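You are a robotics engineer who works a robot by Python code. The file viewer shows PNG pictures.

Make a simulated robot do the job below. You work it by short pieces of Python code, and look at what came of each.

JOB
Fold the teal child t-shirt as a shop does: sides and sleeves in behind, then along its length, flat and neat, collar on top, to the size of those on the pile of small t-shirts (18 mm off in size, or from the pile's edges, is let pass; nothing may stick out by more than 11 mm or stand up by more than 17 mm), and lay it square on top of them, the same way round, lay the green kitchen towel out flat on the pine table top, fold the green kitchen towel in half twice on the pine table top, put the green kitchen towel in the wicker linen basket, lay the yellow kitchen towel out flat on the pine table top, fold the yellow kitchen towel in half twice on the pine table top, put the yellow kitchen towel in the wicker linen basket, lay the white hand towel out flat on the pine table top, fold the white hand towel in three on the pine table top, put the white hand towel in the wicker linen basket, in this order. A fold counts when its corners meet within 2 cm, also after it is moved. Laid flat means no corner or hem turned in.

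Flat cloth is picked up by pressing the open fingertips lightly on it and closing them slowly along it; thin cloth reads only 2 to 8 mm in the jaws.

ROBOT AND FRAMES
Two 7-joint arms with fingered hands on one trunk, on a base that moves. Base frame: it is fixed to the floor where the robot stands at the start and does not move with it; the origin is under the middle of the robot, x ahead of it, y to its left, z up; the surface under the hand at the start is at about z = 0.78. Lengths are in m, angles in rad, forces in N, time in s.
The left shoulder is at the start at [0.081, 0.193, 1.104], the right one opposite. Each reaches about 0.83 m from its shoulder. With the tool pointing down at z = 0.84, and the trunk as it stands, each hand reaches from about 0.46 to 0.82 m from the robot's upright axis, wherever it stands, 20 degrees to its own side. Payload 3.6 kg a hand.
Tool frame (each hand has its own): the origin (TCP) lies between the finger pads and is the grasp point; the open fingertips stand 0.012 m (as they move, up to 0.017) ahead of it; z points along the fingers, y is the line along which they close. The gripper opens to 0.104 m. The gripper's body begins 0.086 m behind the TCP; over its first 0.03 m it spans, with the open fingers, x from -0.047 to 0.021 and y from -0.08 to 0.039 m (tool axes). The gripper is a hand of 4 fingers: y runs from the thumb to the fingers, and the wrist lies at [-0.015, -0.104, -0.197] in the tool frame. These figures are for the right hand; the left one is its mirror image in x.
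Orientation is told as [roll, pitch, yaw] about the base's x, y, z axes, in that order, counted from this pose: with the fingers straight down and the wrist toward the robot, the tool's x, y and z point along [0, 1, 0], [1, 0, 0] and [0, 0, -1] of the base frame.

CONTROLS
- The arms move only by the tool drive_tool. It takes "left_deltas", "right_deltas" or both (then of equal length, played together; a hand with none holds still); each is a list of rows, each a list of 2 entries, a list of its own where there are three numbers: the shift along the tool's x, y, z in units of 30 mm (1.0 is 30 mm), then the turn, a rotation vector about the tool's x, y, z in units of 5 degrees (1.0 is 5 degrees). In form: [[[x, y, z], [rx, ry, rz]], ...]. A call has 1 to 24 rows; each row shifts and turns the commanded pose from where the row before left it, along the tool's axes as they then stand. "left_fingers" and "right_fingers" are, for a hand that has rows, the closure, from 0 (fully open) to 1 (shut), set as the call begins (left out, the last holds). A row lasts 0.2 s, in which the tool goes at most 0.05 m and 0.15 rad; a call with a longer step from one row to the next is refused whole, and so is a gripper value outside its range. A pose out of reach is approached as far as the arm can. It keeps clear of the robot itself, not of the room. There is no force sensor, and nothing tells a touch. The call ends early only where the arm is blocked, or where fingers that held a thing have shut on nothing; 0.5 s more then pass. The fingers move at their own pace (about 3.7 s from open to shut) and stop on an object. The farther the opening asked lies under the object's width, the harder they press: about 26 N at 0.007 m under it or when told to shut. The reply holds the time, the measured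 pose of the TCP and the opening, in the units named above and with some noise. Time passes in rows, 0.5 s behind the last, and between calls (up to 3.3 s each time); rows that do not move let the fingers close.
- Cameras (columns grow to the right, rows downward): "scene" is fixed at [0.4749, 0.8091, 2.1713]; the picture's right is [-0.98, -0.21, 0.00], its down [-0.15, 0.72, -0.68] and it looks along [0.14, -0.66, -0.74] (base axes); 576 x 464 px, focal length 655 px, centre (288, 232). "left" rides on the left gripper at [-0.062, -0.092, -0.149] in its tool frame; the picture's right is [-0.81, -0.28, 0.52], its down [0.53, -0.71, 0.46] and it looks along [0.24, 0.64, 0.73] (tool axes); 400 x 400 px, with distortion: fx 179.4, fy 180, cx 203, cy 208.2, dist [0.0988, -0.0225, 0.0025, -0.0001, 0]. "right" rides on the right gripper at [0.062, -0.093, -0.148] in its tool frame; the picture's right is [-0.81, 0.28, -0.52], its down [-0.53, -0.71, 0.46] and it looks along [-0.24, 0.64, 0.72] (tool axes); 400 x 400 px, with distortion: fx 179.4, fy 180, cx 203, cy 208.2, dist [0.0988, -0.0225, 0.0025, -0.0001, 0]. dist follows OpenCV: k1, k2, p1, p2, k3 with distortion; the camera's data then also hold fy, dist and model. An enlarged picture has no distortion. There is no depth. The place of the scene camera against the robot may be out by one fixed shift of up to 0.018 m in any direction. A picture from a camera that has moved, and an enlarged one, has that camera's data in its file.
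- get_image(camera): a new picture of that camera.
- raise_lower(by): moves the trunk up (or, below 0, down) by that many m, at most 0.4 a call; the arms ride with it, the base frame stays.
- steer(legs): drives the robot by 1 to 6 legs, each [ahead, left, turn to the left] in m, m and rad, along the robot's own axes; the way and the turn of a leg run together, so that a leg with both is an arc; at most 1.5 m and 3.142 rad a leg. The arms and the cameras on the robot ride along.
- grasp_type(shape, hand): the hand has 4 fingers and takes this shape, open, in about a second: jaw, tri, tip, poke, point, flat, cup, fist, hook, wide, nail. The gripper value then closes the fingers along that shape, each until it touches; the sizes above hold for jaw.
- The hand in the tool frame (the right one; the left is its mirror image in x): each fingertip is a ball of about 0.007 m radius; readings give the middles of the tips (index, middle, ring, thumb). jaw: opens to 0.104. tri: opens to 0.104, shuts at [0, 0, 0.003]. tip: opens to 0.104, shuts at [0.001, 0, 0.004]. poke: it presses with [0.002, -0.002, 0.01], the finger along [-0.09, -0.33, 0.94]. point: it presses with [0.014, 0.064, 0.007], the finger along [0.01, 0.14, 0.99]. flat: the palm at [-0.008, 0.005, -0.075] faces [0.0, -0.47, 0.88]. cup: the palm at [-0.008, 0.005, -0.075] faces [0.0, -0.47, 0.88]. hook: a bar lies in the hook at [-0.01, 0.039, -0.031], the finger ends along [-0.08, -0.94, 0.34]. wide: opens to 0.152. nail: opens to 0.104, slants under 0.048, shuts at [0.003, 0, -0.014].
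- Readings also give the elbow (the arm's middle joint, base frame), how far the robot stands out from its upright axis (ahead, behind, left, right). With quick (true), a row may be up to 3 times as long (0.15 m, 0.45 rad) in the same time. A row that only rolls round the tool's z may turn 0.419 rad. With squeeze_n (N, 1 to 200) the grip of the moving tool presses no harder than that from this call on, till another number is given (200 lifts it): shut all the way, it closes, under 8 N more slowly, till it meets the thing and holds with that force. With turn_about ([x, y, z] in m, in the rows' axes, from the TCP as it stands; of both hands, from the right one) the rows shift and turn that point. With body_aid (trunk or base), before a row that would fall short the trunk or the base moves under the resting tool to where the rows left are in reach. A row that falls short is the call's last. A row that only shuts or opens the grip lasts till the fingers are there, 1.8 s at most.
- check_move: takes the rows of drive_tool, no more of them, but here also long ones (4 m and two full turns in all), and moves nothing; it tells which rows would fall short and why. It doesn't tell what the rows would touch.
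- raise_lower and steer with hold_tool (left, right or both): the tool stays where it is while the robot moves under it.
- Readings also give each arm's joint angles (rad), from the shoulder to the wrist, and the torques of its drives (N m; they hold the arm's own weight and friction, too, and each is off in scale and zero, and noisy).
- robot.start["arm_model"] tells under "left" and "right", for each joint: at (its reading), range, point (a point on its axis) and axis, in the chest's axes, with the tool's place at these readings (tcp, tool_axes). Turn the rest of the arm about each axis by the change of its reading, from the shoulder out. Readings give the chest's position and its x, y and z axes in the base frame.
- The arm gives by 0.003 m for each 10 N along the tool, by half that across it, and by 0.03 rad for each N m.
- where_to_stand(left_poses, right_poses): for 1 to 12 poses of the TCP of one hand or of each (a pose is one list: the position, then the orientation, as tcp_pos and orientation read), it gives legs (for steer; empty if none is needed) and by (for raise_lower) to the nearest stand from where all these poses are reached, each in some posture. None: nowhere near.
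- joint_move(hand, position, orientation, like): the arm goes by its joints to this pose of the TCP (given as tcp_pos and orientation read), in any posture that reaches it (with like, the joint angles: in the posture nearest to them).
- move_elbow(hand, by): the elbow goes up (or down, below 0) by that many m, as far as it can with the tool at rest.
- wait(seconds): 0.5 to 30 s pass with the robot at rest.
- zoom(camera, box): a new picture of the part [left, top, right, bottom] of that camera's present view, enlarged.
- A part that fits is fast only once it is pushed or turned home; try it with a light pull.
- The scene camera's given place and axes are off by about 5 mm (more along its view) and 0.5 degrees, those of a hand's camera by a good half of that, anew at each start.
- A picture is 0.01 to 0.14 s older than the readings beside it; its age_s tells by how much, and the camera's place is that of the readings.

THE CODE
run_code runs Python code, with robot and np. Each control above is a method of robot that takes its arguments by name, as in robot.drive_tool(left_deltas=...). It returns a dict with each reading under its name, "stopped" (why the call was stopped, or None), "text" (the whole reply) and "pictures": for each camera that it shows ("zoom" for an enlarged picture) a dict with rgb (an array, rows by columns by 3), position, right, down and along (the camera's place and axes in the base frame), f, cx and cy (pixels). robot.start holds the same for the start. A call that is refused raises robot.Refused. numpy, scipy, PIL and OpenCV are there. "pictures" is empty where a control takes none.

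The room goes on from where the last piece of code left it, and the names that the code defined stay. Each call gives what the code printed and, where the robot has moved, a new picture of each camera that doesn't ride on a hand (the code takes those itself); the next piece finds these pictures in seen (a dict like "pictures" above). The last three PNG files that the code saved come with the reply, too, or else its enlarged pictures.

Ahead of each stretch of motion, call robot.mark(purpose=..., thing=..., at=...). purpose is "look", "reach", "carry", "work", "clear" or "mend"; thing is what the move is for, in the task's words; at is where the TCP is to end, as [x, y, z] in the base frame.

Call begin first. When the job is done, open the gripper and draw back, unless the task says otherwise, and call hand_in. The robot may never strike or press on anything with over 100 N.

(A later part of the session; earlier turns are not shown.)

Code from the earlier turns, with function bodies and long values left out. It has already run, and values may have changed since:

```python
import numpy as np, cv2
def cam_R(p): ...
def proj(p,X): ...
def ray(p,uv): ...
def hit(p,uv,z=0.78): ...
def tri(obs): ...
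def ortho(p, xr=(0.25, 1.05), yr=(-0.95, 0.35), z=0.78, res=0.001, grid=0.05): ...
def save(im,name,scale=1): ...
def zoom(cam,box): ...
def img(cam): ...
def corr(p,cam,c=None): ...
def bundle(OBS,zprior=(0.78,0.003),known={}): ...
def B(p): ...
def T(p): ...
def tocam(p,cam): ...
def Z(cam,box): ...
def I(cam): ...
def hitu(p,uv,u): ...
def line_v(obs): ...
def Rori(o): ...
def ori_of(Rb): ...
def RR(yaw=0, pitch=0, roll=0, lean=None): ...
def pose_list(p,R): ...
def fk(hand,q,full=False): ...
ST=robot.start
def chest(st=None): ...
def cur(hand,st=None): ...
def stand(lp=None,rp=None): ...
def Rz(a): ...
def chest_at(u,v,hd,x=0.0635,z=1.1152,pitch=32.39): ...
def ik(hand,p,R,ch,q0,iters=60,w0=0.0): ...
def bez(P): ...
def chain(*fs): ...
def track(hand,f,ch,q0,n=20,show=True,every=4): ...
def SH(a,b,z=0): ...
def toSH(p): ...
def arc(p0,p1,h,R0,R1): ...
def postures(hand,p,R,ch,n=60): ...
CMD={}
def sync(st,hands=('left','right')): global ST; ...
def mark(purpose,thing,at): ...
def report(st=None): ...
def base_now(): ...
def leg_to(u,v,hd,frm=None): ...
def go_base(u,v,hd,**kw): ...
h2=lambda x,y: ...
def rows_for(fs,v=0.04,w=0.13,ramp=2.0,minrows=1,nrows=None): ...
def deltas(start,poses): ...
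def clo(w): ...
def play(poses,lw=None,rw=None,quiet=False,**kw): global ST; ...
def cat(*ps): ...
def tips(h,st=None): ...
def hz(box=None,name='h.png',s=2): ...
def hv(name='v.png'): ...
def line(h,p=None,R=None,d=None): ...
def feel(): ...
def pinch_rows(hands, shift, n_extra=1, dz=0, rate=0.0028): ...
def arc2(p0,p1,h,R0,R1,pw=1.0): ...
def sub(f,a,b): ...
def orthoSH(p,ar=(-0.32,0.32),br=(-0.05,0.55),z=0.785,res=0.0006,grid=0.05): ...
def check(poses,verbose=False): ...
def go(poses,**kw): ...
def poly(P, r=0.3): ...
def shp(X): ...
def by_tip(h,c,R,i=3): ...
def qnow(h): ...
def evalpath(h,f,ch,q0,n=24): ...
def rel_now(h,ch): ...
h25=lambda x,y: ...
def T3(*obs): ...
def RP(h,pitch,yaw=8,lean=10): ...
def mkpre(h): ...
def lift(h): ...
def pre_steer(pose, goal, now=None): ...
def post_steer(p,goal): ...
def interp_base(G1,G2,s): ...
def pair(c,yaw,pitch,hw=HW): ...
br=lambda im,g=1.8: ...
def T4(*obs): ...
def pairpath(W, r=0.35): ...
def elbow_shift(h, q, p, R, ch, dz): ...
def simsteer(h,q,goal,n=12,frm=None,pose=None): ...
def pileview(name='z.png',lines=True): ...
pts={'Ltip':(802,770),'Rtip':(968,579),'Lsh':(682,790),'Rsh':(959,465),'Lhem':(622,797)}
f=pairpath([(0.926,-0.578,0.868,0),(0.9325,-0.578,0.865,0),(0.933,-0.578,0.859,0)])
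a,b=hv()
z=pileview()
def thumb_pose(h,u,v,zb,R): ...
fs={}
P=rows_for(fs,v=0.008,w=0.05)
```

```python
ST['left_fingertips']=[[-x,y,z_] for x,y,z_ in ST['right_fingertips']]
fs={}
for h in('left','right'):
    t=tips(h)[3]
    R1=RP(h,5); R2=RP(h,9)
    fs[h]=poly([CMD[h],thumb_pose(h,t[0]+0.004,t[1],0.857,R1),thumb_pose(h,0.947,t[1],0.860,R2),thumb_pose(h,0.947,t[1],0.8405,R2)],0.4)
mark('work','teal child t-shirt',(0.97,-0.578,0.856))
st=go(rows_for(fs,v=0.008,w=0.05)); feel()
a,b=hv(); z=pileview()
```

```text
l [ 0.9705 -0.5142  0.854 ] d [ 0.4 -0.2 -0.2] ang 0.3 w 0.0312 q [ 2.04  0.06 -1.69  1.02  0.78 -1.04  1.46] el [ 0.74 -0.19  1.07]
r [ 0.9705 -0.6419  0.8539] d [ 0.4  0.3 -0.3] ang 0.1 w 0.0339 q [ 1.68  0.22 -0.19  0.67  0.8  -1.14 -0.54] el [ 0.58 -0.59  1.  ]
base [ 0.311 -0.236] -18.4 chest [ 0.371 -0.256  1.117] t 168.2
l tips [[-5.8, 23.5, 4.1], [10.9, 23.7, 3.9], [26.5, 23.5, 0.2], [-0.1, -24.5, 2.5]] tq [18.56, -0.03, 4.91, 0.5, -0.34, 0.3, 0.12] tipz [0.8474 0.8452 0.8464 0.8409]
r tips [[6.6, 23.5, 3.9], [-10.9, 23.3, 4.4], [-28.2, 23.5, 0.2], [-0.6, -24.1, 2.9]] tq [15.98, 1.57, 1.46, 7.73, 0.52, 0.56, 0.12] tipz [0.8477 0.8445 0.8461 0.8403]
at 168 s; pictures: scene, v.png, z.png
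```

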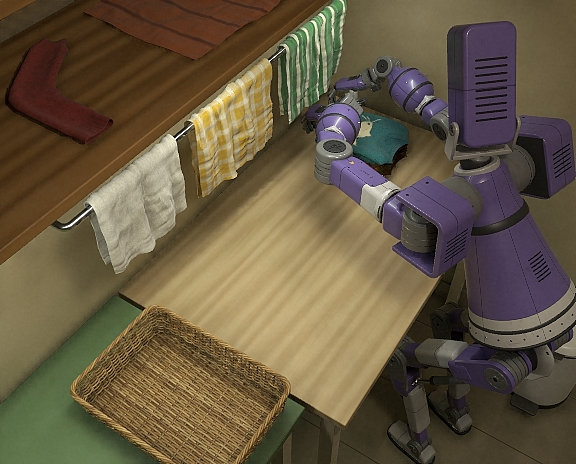

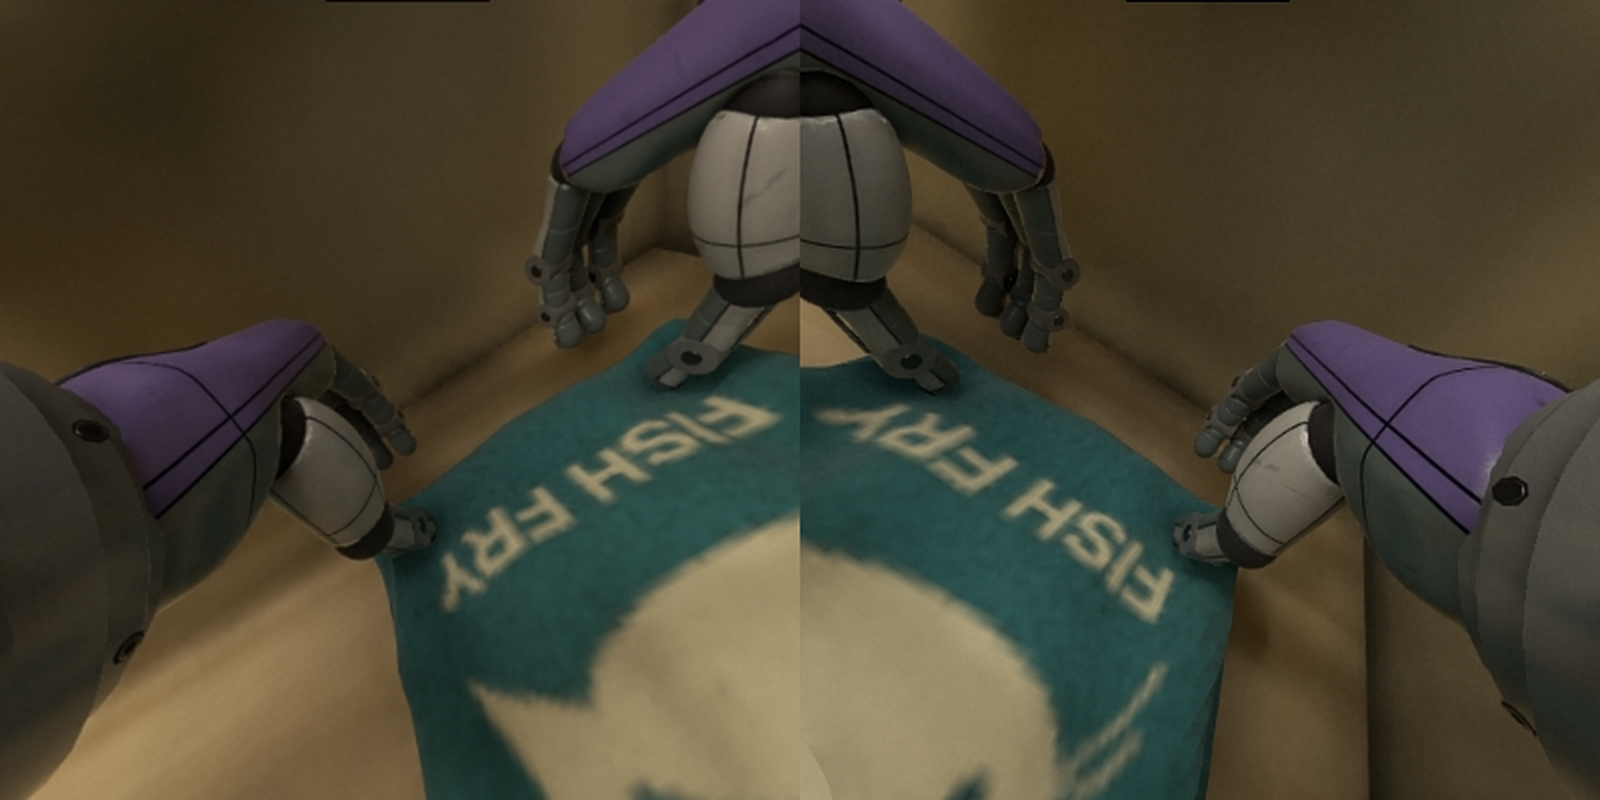

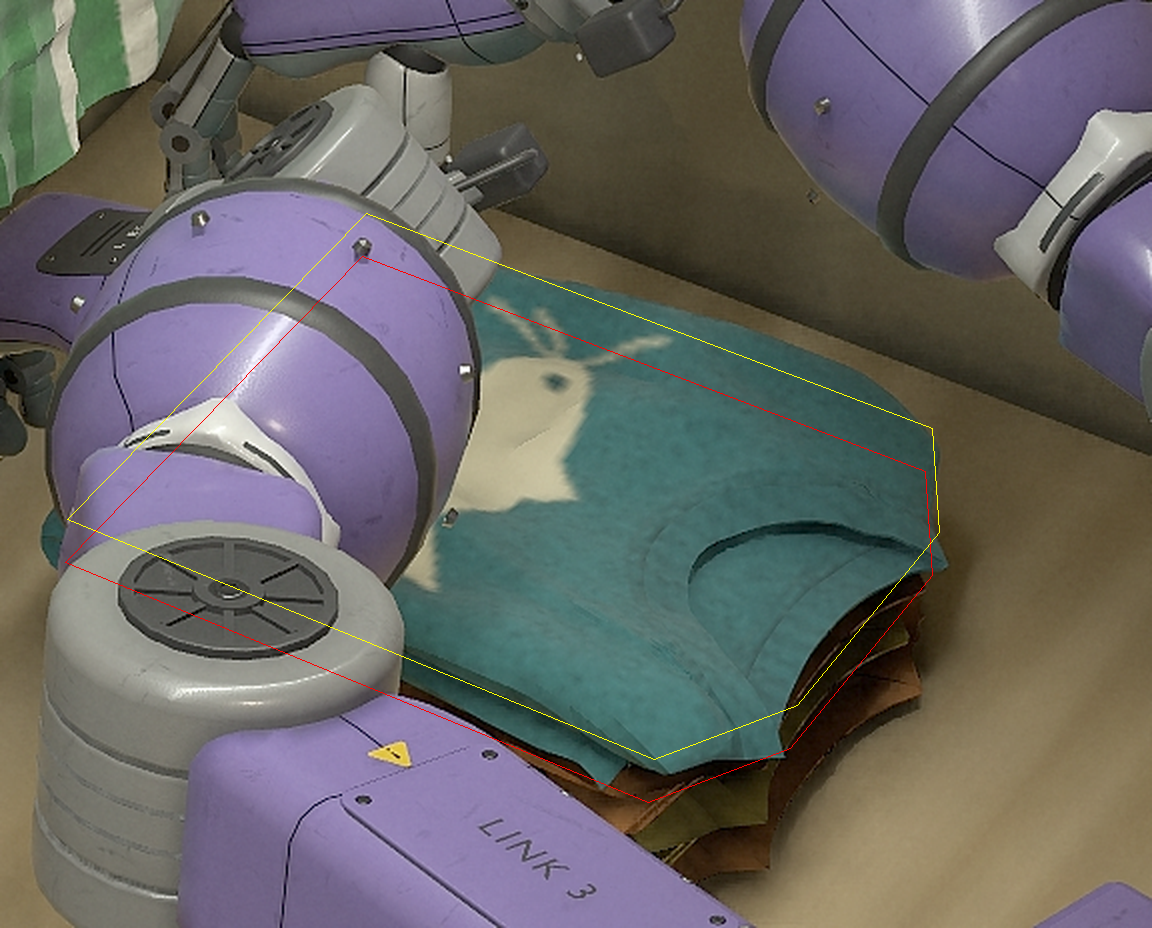

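```python
mark('clear','teal child t-shirt',(0.82,-0.578,0.93))
f=pairpath([(0.9703,-0.578,0.854,9),(0.965,-0.578,0.893,9),(0.87,-0.578,0.905,3),(0.815,-0.578,0.925,0)])
st=go(rows_for(f,v=0.025),lw=0.08,rw=0.08)
a,b=hv(); z=pileview(lines=False)
```

```text
l [ 0.8158 -0.512   0.9248] d [ 0.8 -0.  -0.2] ang 0.3 w 0.0807 q [ 2.17  0.14 -1.59  1.6   0.94 -1.46  1.74] el [ 0.75 -0.16  1.12]
r [ 0.8151 -0.6441  0.9247] d [ 0.1 -0.1 -0.3] ang 0.3 w 0.0792 q [ 1.39  0.46 -0.1   1.54  0.88 -1.73 -0.13] el [ 0.5  -0.64  0.94]
base [ 0.311 -0.236] -18.4 chest [ 0.371 -0.256  1.117] t 170.6
at 171 s; pictures: scene, v.png, z.png
```

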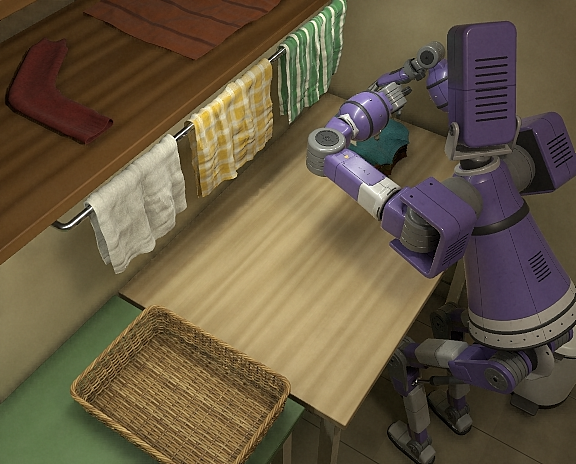

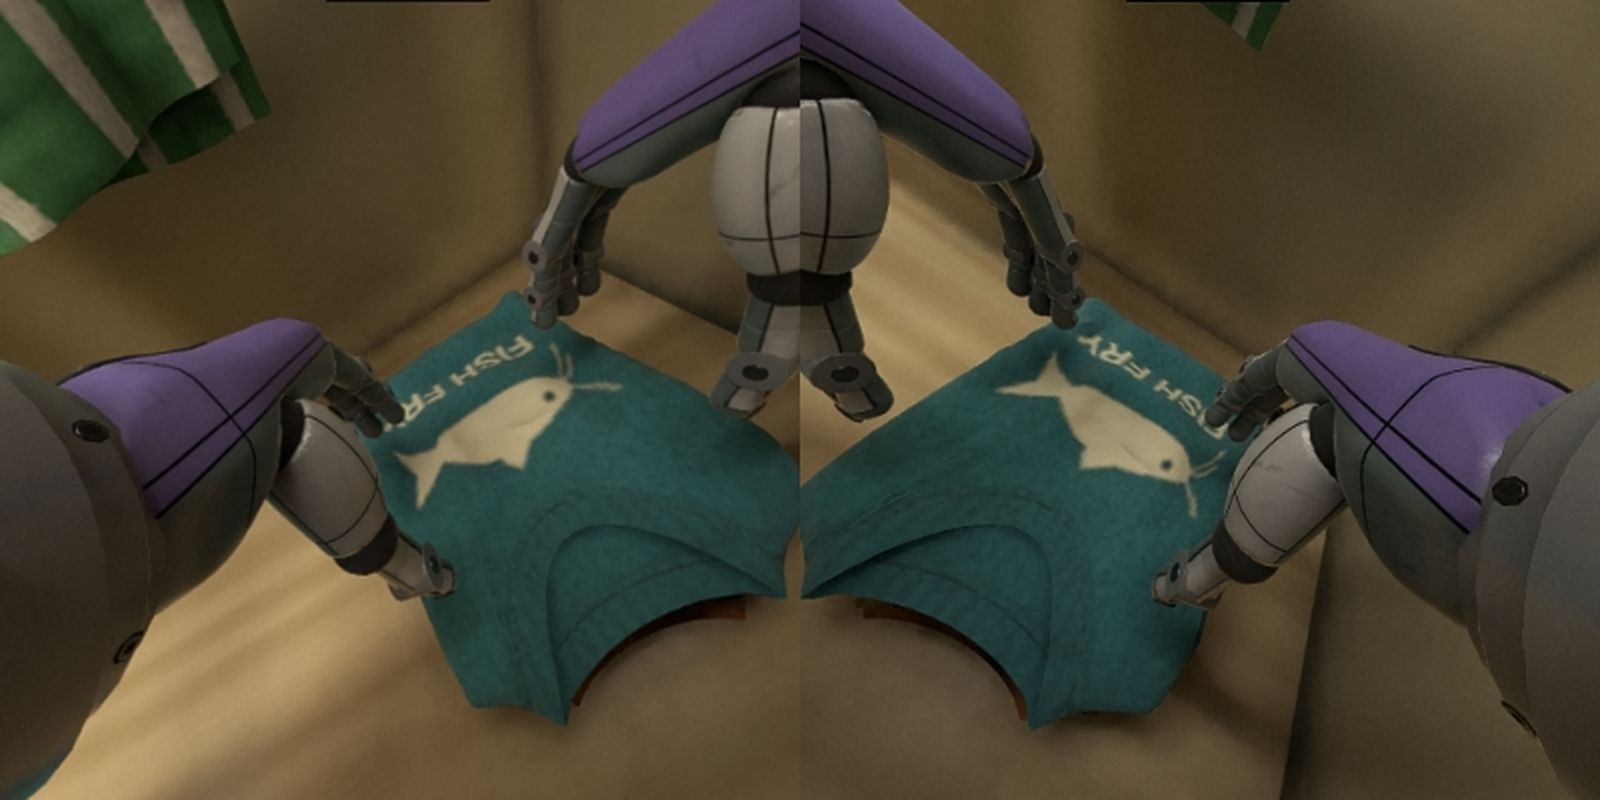

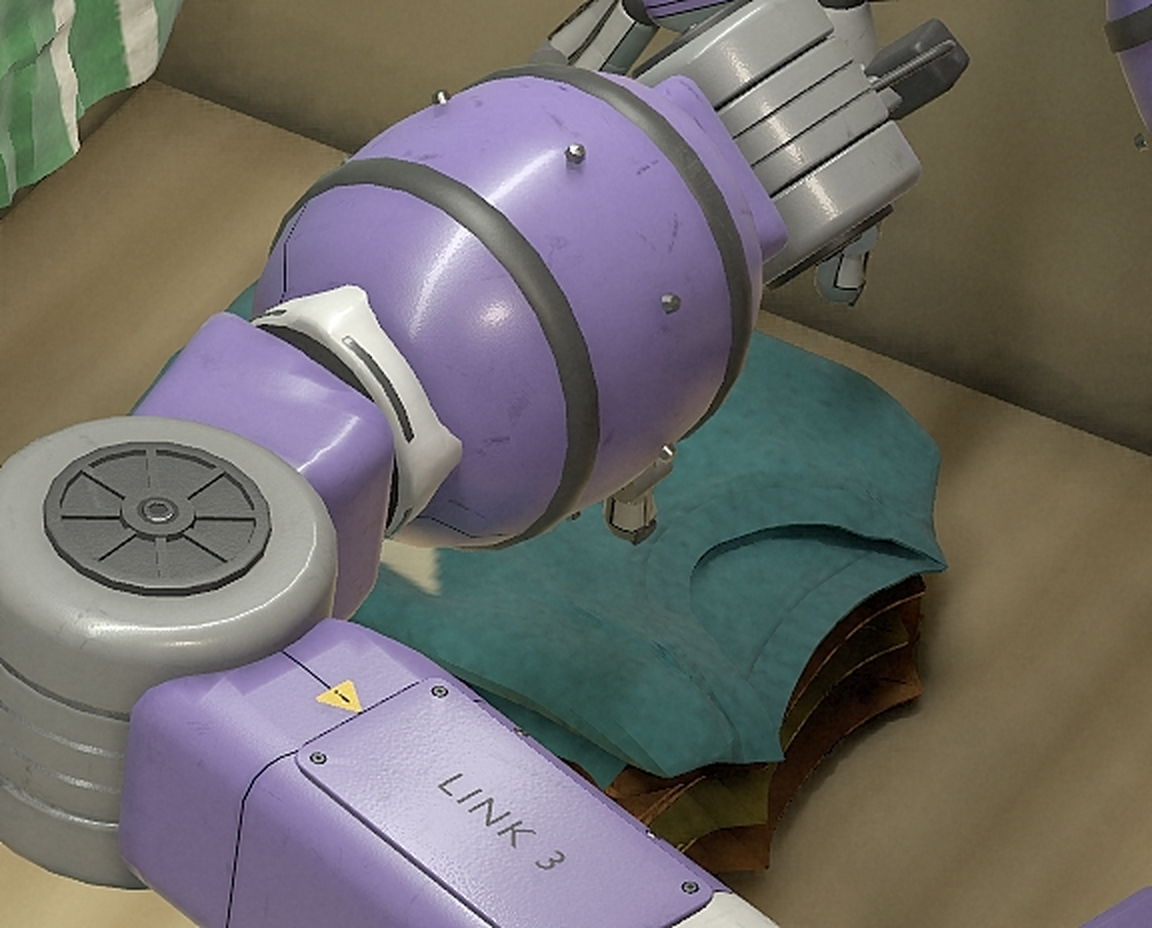

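```python
print('Ltip',T4((a,(283.5,363)),(b,(1,299)),(z,(784/2,759/2))))
print('Rtip',T4((a,(393,299.5)),(b,(115.5,364.5)),(z,(946/2,568/2))))
print('Lsh',T4((a,(236,352.5)),(z,(668/2,777/2))))
print('Rsh',T4((b,(176,355.5)),(z,(941/2,455/2))))
def mosaic(cam,ur,vr,zc,n=2):
    # several zooms covering the region
    p=I(cam); out=[]
    us=np.linspace(ur[0],ur[1],n+1); vs=np.linspace(vr[0],vr[1],n+1)
    for i in range(n):
        for j in range(n):
            P=np.array([[u,v,zz] for u in us[i:i+2] for v in vs[j:j+2] for zz in (zc-0.02,zc+0.02)])
            uv=proj(p,P); W=p['rgb'].shape[1]; H=p['rgb'].shape[0]
            l,t=np.clip(uv.min(0)-4,0,[W-20,H-20]); r,bt=np.clip(uv.max(0)+4,20,[W,H])
            out.append(Z(cam,[int(l),int(t),int(r),int(bt)]))
    return out
def ortho_m(ps,ur,vr,zz,res):
    xs=np.arange(ur[1],ur[0],-res); ys=np.arange(vr[1],vr[0],-res); Y,X=np.meshgrid(ys,xs)
    P=np.stack([X.ravel(),Y.ravel(),np.full(X.size,zz) if np.isscalar(zz) else zz.ravel()],1)
    acc=np.zeros(X.shape+(3,),np.float32); wt=np.zeros(X.shape,np.float32)
    for p in ps:
        uv=proj(p,P).astype(np.float32); H,W=p['rgb'].shape[:2]; U=uv[:,0].reshape(X.shape); V=uv[:,1].reshape(X.shape)
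        w=np.clip(np.minimum(np.minimum(U,W-U),np.minimum(V,H-V))/20,0,1).astype(np.float32)
        im=cv2.remap(p['rgb'].astype(np.float32),U-0.5,V-0.5,cv2.INTER_LINEAR); acc+=im*w[...,None]; wt+=w
    return acc/np.maximum(wt,1e-6)[...,None],wt>0
def sweep(A,Bb,ur,vr,zs,res=0.0007,win=9,s1=0.8,s2=4):
    sc=[]
    for zz in zs:
        g=[]
        for ps in (A,Bb):
            im,m=ortho_m(ps,ur,vr,zz,res); x=np.log(im.sum(2)+10); x=cv2.GaussianBlur(x,(0,0),s1)-cv2.GaussianBlur(x,(0,0),s2)
            x=x/np.sqrt(cv2.GaussianBlur(x*x,(0,0),4)+1e-6); g.append(x*m)
        sc.append(cv2.GaussianBlur(g[0]*g[1],(0,0),win))
    sc=np.array(sc); return np.array(zs)[sc.argmax(0)],sc.max(0)
UR=(0.69,0.99); VR=(-0.71,-0.45)
A=mosaic('left',UR,VR,0.855); Bb=mosaic('right',UR,VR,0.855)
zs=np.arange(0.826,0.886,0.001)
H,S=sweep(A,Bb,UR,VR,zs)
def showH(H,S,ur,vr,res,z0,z1,name,thr=0.25,step=0.02,extra=()):
    c=cv2.applyColorMap(np.clip((H-z0)/(z1-z0)*255,0,255).astype(np.uint8),cv2.COLORMAP_JET)[...,::-1].copy(); c[S<thr]=60
    c=cv2.resize(c,None,fx=2,fy=2,interpolation=cv2.INTER_NEAREST)
    for u in np.arange(ur[0]+step/2,ur[1],step):
        for v in np.arange(vr[0]+step/2,vr[1],step):
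            r=int((ur[1]-u)/res); cc=int((vr[1]-v)/res)
            if S[r,cc]>=thr: cv2.putText(c,'%d'%round((H[r,cc]%0.1)*1000),(cc*2-10,r*2+5),0,0.5,(0,0,0),1)
    save(np.hstack([c]+[cv2.resize(e,(c.shape[1],c.shape[0])) for e in extra]),name)
showH(H,S,UR,VR,0.0007,0.83,0.88,'H.png',extra=[br(ortho_m(A,UR,VR,0.855,0.0007)[0].astype(np.uint8),1.5)])
```

```text
Ltip (array([ 0.7114, -0.515 ,  0.8413]), [[-0.5, 2.4], [2.4, 0.2], [-0.5, -1.0]])
Rtip (array([ 0.7111, -0.632 ,  0.8385]), [[0.6, 1.4], [0.9, -0.4], [-0.7, -0.5]])
Lsh (array([ 0.7357, -0.4804,  0.8468]), [[0.4, 0.5], [-0.8, -0.2]])
Rsh (array([ 0.7377, -0.6815,  0.8408]), [[-0.1, 1.0], [-1.1, -0.1]])
at 171 s; pictures: H.png
```

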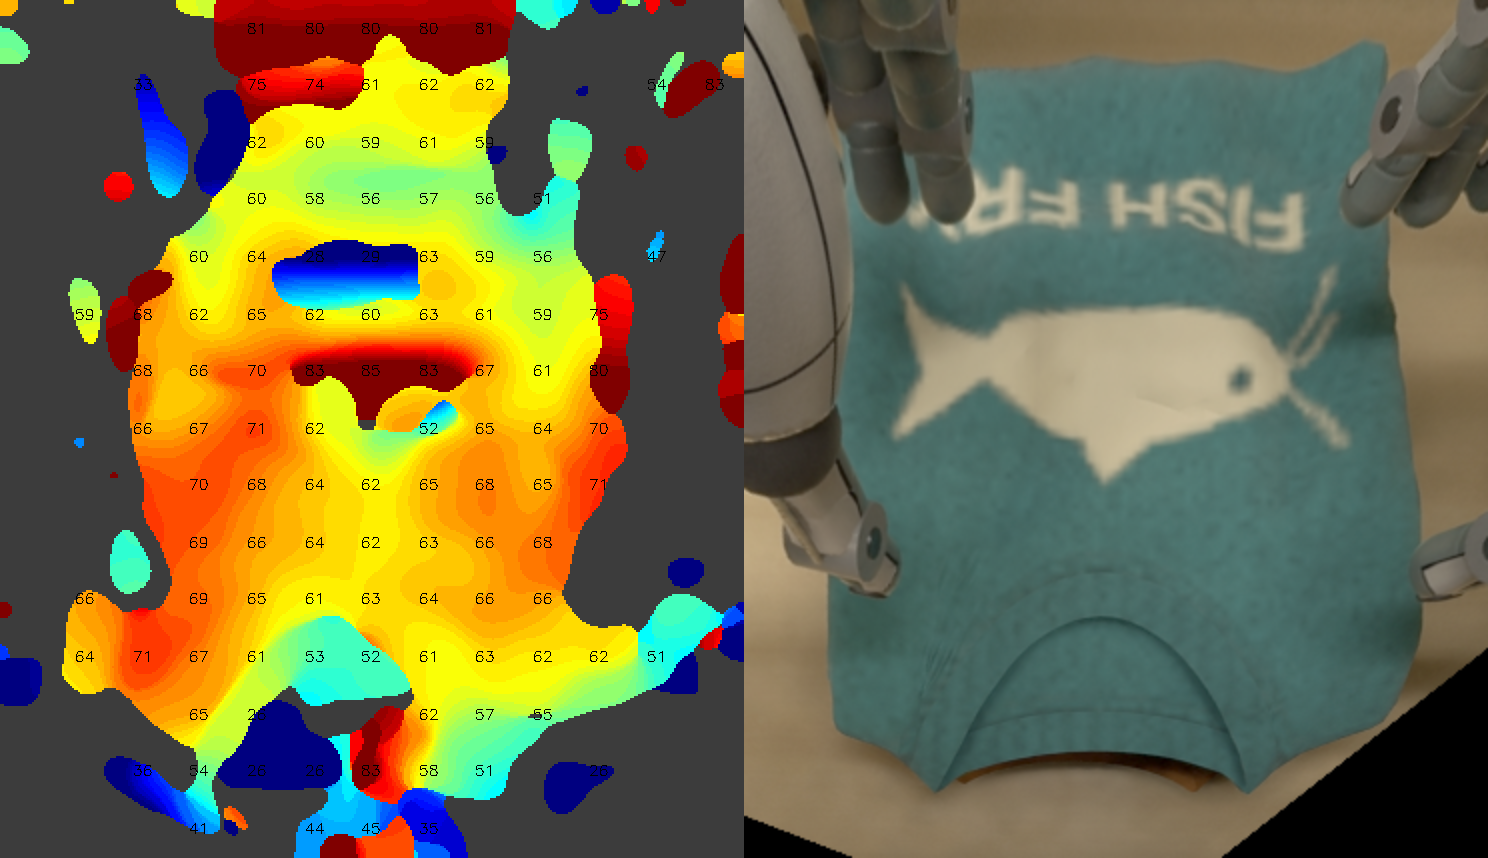

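```python
def presspose(h,u,v,zb,pitch=0,yaw=8,lean=6):
    R=RP(h,pitch,yaw,lean); tp=np.array(ST[h+'_fingertips'])@R.T
    return (np.array([u,v,zb+0.007-np.mean(np.sort(tp[:,2])[:3])]),R)
VL,VRr=-0.502,-0.657
pp={'left':presspose('left',0.822,VL,0.8445),'right':presspose('right',0.822,VRr,0.8445)}
for h in pp: print((pp[h][0]+np.array(ST[h+'_fingertips'])@pp[h][1].T).round(4))
mark('work','teal child t-shirt',(0.822,-0.58,0.855))
fs={h:poly([CMD[h],(pp[h][0]+[0,0,0.04],pp[h][1]),pp[h]],0.5) for h in pp}
st=go(rows_for(fs,v=0.012)); feel()
a,b=hv()
```

```text
[[ 0.8681 -0.5151  0.8524]
 [ 0.8695 -0.4983  0.8509]
 [ 0.8738 -0.4823  0.8516]
 [ 0.774  -0.4957  0.852 ]]
[[ 0.867  -0.6439  0.8516]
 [ 0.8697 -0.6605  0.8501]
 [ 0.8734 -0.6776  0.8527]
 [ 0.7746 -0.6636  0.8528]]
l [ 0.8222 -0.5021  0.8554] d [ 0.2 -0.1 -0.1] ang 0.2 w 0.0811 q [ 2.1   0.12 -1.7   1.56  0.87 -1.4   1.75] el [ 0.75 -0.17  1.09]
r [ 0.8225 -0.6568  0.8554] d [ 0.5  0.2 -0.1] ang 0.2 w 0.0788 q [ 1.28  0.46 -0.13  1.49  0.82 -1.57 -0.23] el [ 0.48 -0.64  0.91]
base [ 0.311 -0.236] -18.4 chest [ 0.37  -0.256  1.117] t 173.0
l tips [[-6.2, 47.5, 3.7], [10.7, 46.5, 3.5], [27.0, 48.6, 1.0], [-0.1, -48.4, 3.5]] tq [15.93, -0.56, 5.89, 0.19, -0.34, 0.03, 0.09] tipz [0.8454 0.8438 0.8445 0.8449]
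r tips [[6.3, 46.4, 4.6], [-10.6, 46.7, 4.3], [-27.7, 48.0, -0.1], [-0.2, -47.9, 2.7]] tq [12.37, 3.78, 2.54, 6.27, 0.28, 0.47, 0.1] tipz [0.8444 0.8429 0.8455 0.8458]
at 173 s; pictures: scene, v.png
```

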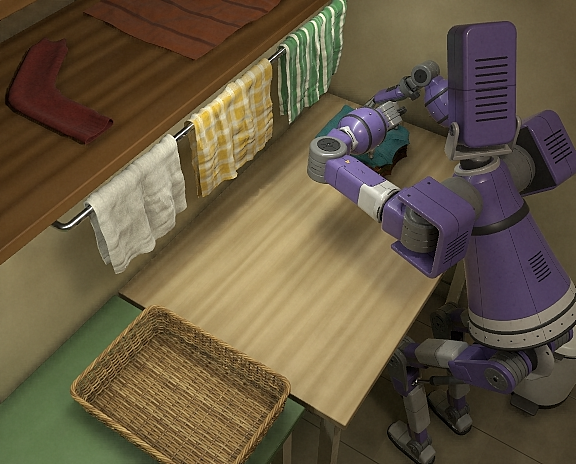

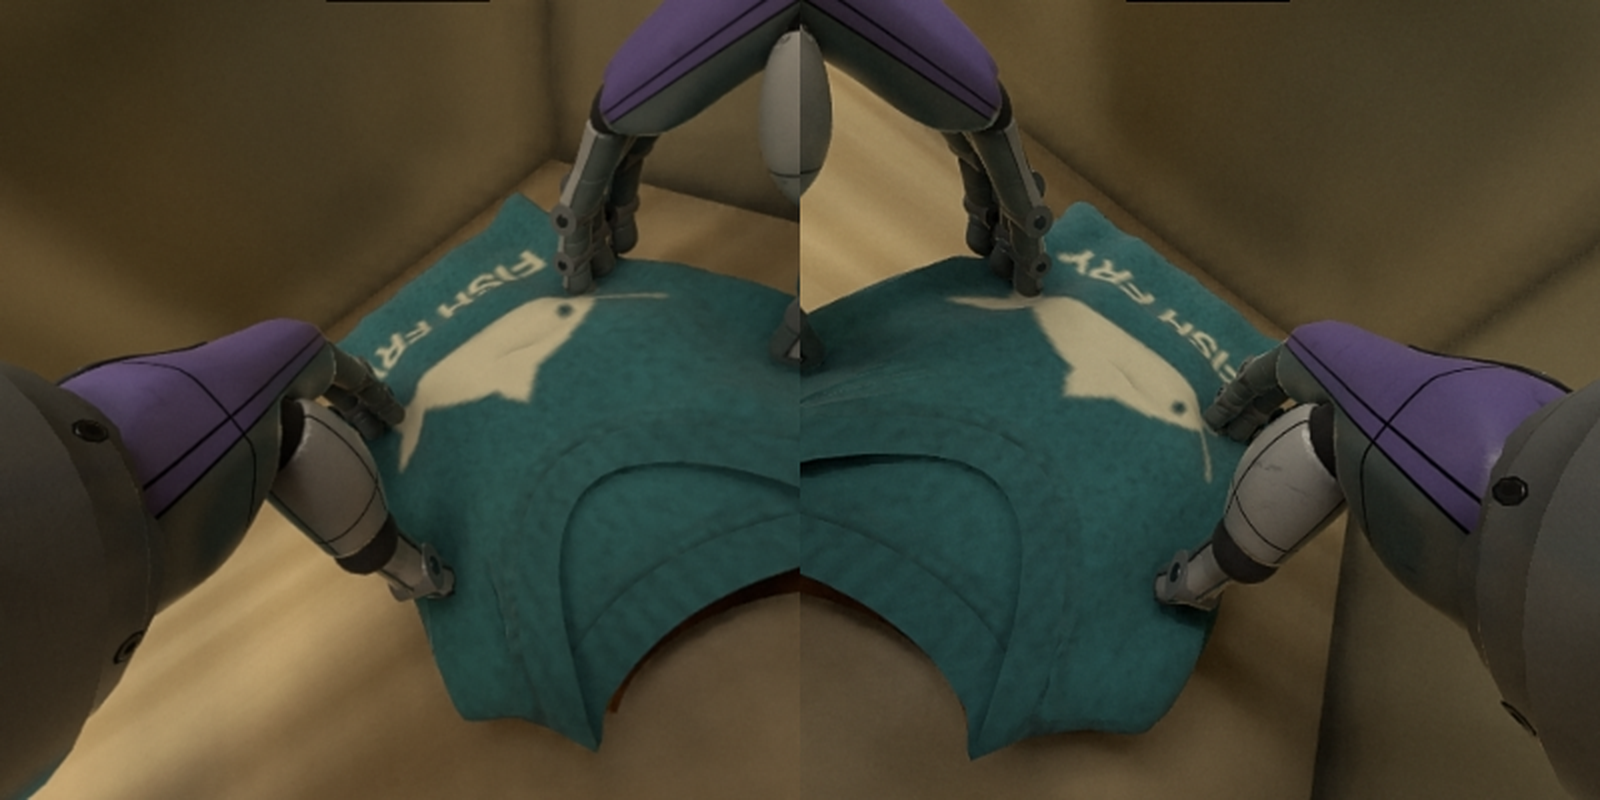

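```python
pp2={'left':presspose('left',0.862,VL,0.8425),'right':presspose('right',0.862,VRr,0.8425)}
mark('work','teal child t-shirt',(0.862,-0.58,0.853))
fs={h:poly([CMD[h],(CMD[h][0]+[0,0,0.04],pp2[h][1]),(pp2[h][0]+[-0.015,0,0.047],pp2[h][1])],0.4) for h in pp}
st=go(rows_for(fs,v=0.018))
a,b=hv()
A=mosaic('left',UR,VR,0.855); Bb=mosaic('right',UR,VR,0.855)
H2,S2=sweep(A,Bb,UR,VR,zs)
showH(H2,S2,UR,VR,0.0007,0.83,0.88,'H.png',extra=[br(ortho_m(Bb,UR,VR,0.855,0.0007)[0].astype(np.uint8),1.5)])
```

```text
l [ 0.8475 -0.5016  0.9002] d [ 0.5  0.4 -0.3] ang 0.2 w 0.0815 q [ 2.15  0.14 -1.63  1.49  0.94 -1.42  1.64] el [ 0.75 -0.16  1.11]
r [ 0.8474 -0.6573  0.8999] d [ 0.4 -0.3 -0.6] ang 0.4 w 0.0788 q [ 1.44  0.44 -0.17  1.39  0.81 -1.62 -0.22] el [ 0.51 -0.64  0.94]
base [ 0.311 -0.236] -18.4 chest [ 0.371 -0.256  1.117] t 174.5
at 175 s; pictures: scene, v.png, H.png
```

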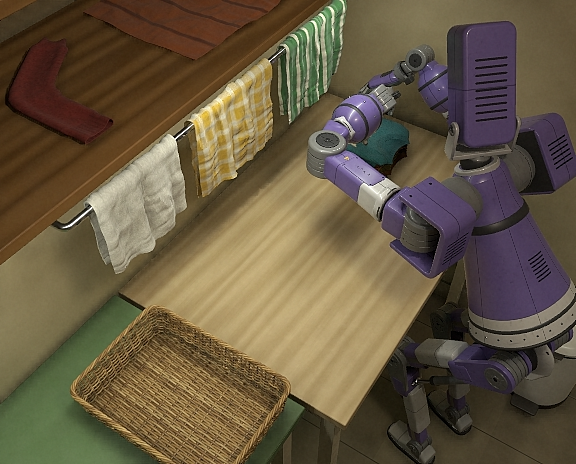

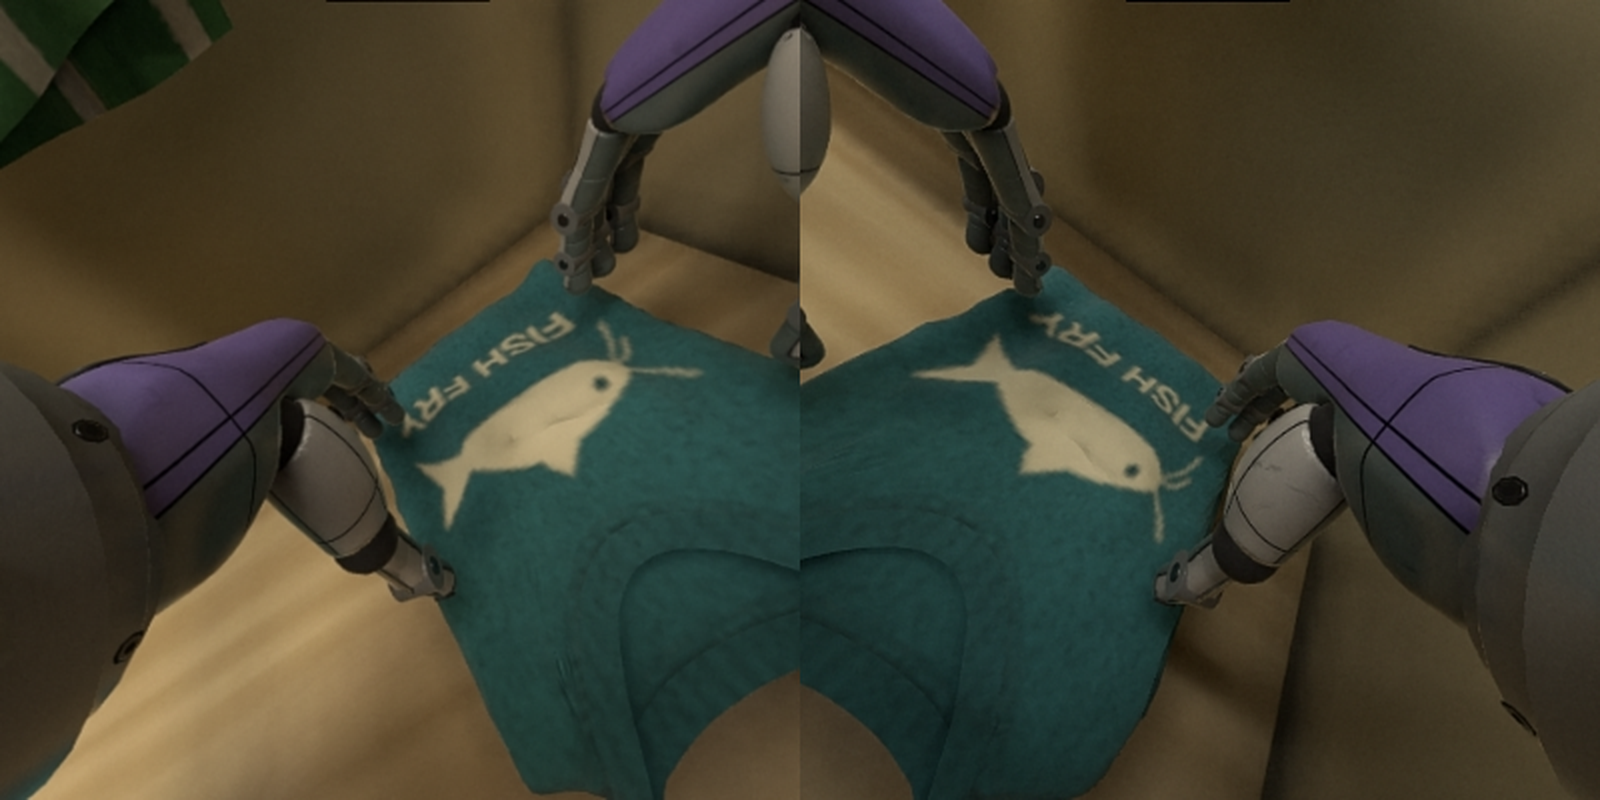

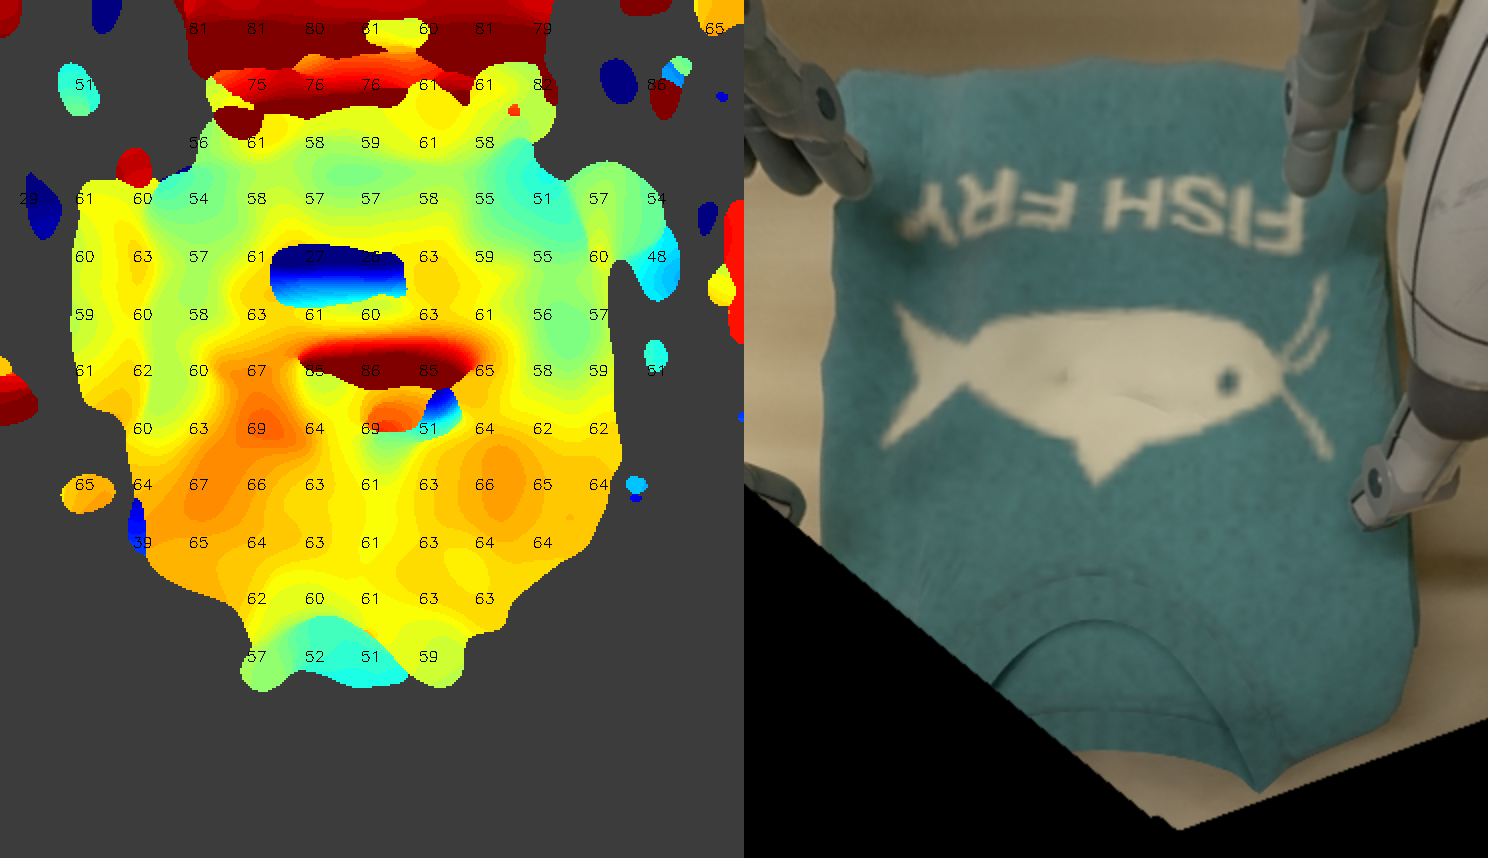

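```python
pp2={'left':presspose('left',0.862,VL+0.004,0.8405),'right':presspose('right',0.862,VRr-0.003,0.8405)}
fs={h:poly([CMD[h],(pp2[h][0]+[0,0,0.035],pp2[h][1]),pp2[h]],0.5) for h in pp}
st=go(rows_for(fs,v=0.012)); feel()
pp3={'left':presspose('left',0.787,-0.578+0.060,0.8415,yaw=20),'right':presspose('right',0.783,-0.578-0.060,0.8415,yaw=20)}
for h in pp3: print((pp3[h][0]+np.array(ST[h+'_fingertips'])@pp3[h][1].T).round(4))
mark('work','teal child t-shirt',(0.785,-0.58,0.852))
fs={h:poly([CMD[h],(CMD[h][0]+[0,0,0.042],CMD[h][1]),(pp3[h][0]+[0,0,0.042],pp3[h][1]),pp3[h]],0.35) for h in pp}
P=rows_for(fs,v=0.018); print(check(P))
for h in fs:
    q2,W,M,Ms,out=evalpath(h,fs[h],chest(),qnow(h)); print(h,W,M,Ms,out[-1][1][3].round(2))
```

```text
l [ 0.8623 -0.4981  0.8513] d [ 0.3 -0.1 -0.2] ang 0.2 w 0.0815 q [ 2.07  0.14 -1.68  1.43  0.87 -1.33  1.64] el [ 0.75 -0.16  1.08]
r [ 0.8624 -0.66    0.8516] d [ 0.4 -0.   0.1] ang 0.3 w 0.0788 q [ 1.4   0.41 -0.19  1.28  0.79 -1.49 -0.29] el [ 0.51 -0.63  0.93]
base [ 0.311 -0.236] -18.4 chest [ 0.371 -0.256  1.117] t 176.4
l tips [[-6.2, 47.5, 3.7], [10.7, 46.5, 3.5], [27.0, 48.6, 1.0], [-0.1, -48.4, 3.5]] tq [17.28, -0.2, 5.84, 0.48, -0.3, 0.05, 0.06] tipz [0.8413 0.8397 0.8404 0.8408]
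r tips [[6.3, 46.4, 4.6], [-10.6, 46.7, 4.3], [-27.7, 48.0, -0.1], [-0.2, -47.9, 2.7]] tq [13.29, 2.84, 2.35, 6.51, 0.31, 0.49, 0.11] tipz [0.8406 0.8391 0.8416 0.842 ]
[[ 0.8294 -0.5404  0.8494]
 [ 0.8342 -0.5242  0.8479]
 [ 0.8418 -0.5095  0.8486]
 [ 0.7414 -0.5019  0.849 ]]
[[ 0.8243 -0.6158  0.8486]
 [ 0.8303 -0.6315  0.8471]
 [ 0.8375 -0.6475  0.8497]
 [ 0.738  -0.6543  0.8498]]
True
left 0.0 0.53 (np.float64(1.0), 2) [ 0.75 -0.17  1.09]
right 0.0 0.3 (np.float64(0.71), 6) [ 0.46 -0.64  0.9 ]
at 176 s; pictures: scene
```

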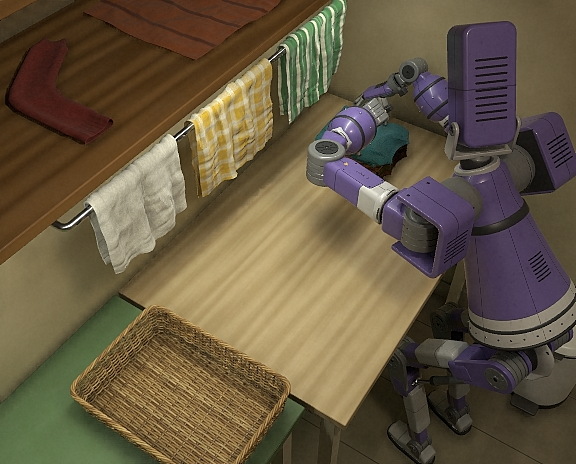

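```python
pp3={'left':presspose('left',0.787,-0.578+0.060,0.837,yaw=20),'right':presspose('right',0.783,-0.578-0.060,0.837,yaw=20)}
fs={h:poly([CMD[h],(CMD[h][0]+[0,0,0.042],CMD[h][1]),(pp3[h][0]+[0,0,0.046],pp3[h][1]),pp3[h]],0.35) for h in pp}
st=go(rows_for(fs,v=0.018)); feel()
a,b=hv()
```

```text
l [ 0.7872 -0.5186  0.8494] d [ 0.2 -0.6  1.4] ang 0.3 w 0.0815 q [ 2.08  0.12 -1.7   1.63  0.84 -1.33  1.65] el [ 0.75 -0.17  1.08]
r [ 0.7835 -0.6373  0.849 ] d [0.5 0.7 1. ] ang 0.3 w 0.0792 q [ 1.18  0.51 -0.1   1.61  0.97 -1.63 -0.37] el [ 0.45 -0.64  0.9 ]
base [ 0.311 -0.236] -18.4 chest [ 0.37  -0.255  1.116] t 179.1
l tips [[-6.2, 47.5, 3.7], [10.7, 46.5, 3.5], [27.0, 48.6, 1.0], [-0.1, -48.4, 3.5]] tq [14.17, -0.51, 5.11, 0.55, -0.03, 0.02, 0.08] tipz [0.8396 0.8381 0.8389 0.8387]
r tips [[5.9, 47.0, 4.2], [-10.6, 46.7, 4.3], [-27.7, 48.0, -0.1], [-0.2, -47.9, 2.7]] tq [10.48, 5.14, 2.27, 5.29, -0.02, 0.09, 0.13] tipz [0.8387 0.8368 0.8394 0.8391]
at 179 s; pictures: scene, v.png
```

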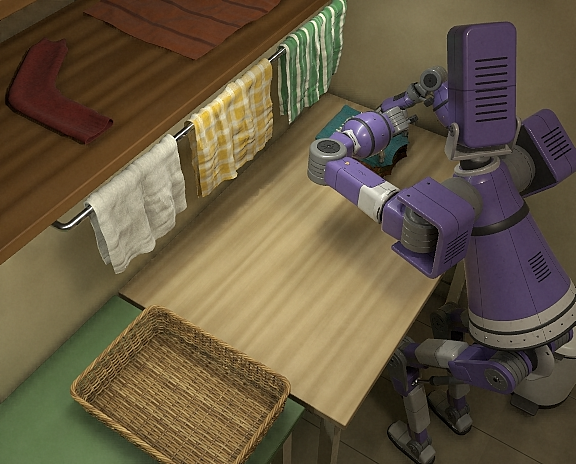

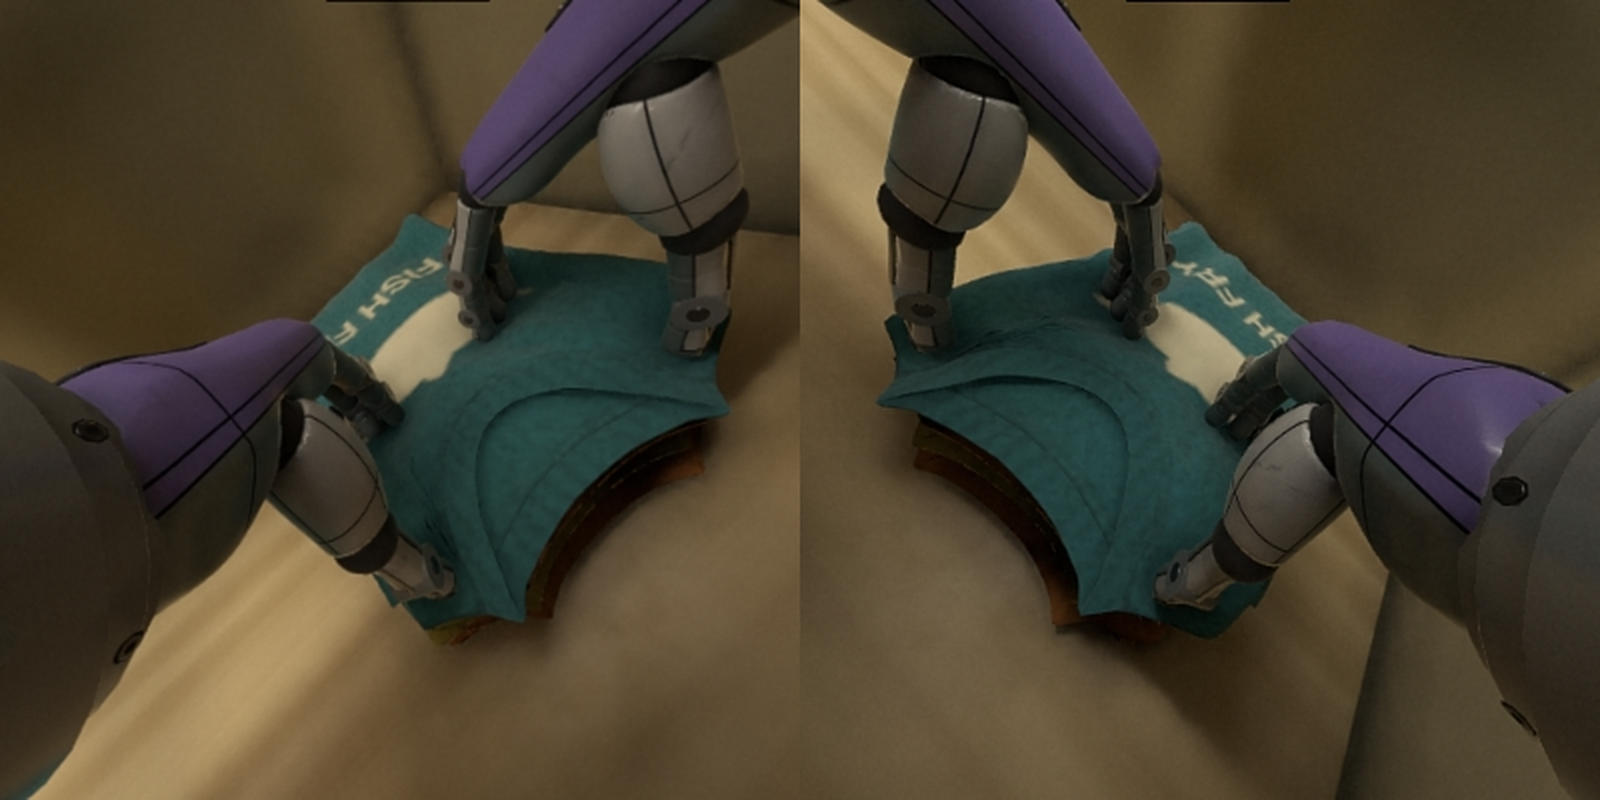

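```python
mark('clear','teal child t-shirt',(0.775,-0.578,0.95))
fs={h:poly([CMD[h],(CMD[h][0]+[0,0,0.05],CMD[h][1]),(np.array([0.775,-0.578+s_*0.075,0.945]),RP(h,5,8,6))],0.5) for h,s_ in(('left',1),('right',-1))}
P=rows_for(fs,v=0.025)
for h in fs:
    q2,W,M,Ms,out=evalpath(h,fs[h],chest(),qnow(h)); print(h,W,M,Ms,out[-1][1][3].round(2))
st=go(P)
a,b=hv()
A=mosaic('left',UR,VR,0.855); Bb=mosaic('right',UR,VR,0.855)
H2,S2=sweep(A,Bb,UR,VR,zs)
showH(H2,S2,UR,VR,0.0007,0.83,0.88,'H.png',extra=[br(ortho_m(Bb,UR,VR,0.855,0.0007)[0].astype(np.uint8),1.5)])
z=pileview()
```

```text
left 0.0 0.37 (np.float64(1.0), 6) [ 0.74 -0.18  1.14]
right 0.0 0.27 (np.float64(1.0), 6) [ 0.46 -0.66  0.92]
l [ 0.7754 -0.5029  0.9444] d [ 0.4  0.1 -0.6] ang 0.2 w 0.0811 q [ 2.26  0.09 -1.61  1.74  0.96 -1.62  1.85] el [ 0.74 -0.18  1.14]
r [ 0.7754 -0.6531  0.9451] d [ 0.4 -0.1  0.1] ang 0.3 w 0.0792 q [ 1.28  0.54 -0.    1.78  0.93 -1.75 -0.1 ] el [ 0.47 -0.66  0.92]
base [ 0.311 -0.236] -18.4 chest [ 0.371 -0.256  1.114] t 181.0
at 181 s; pictures: scene, v.png, H.png, z.png
```

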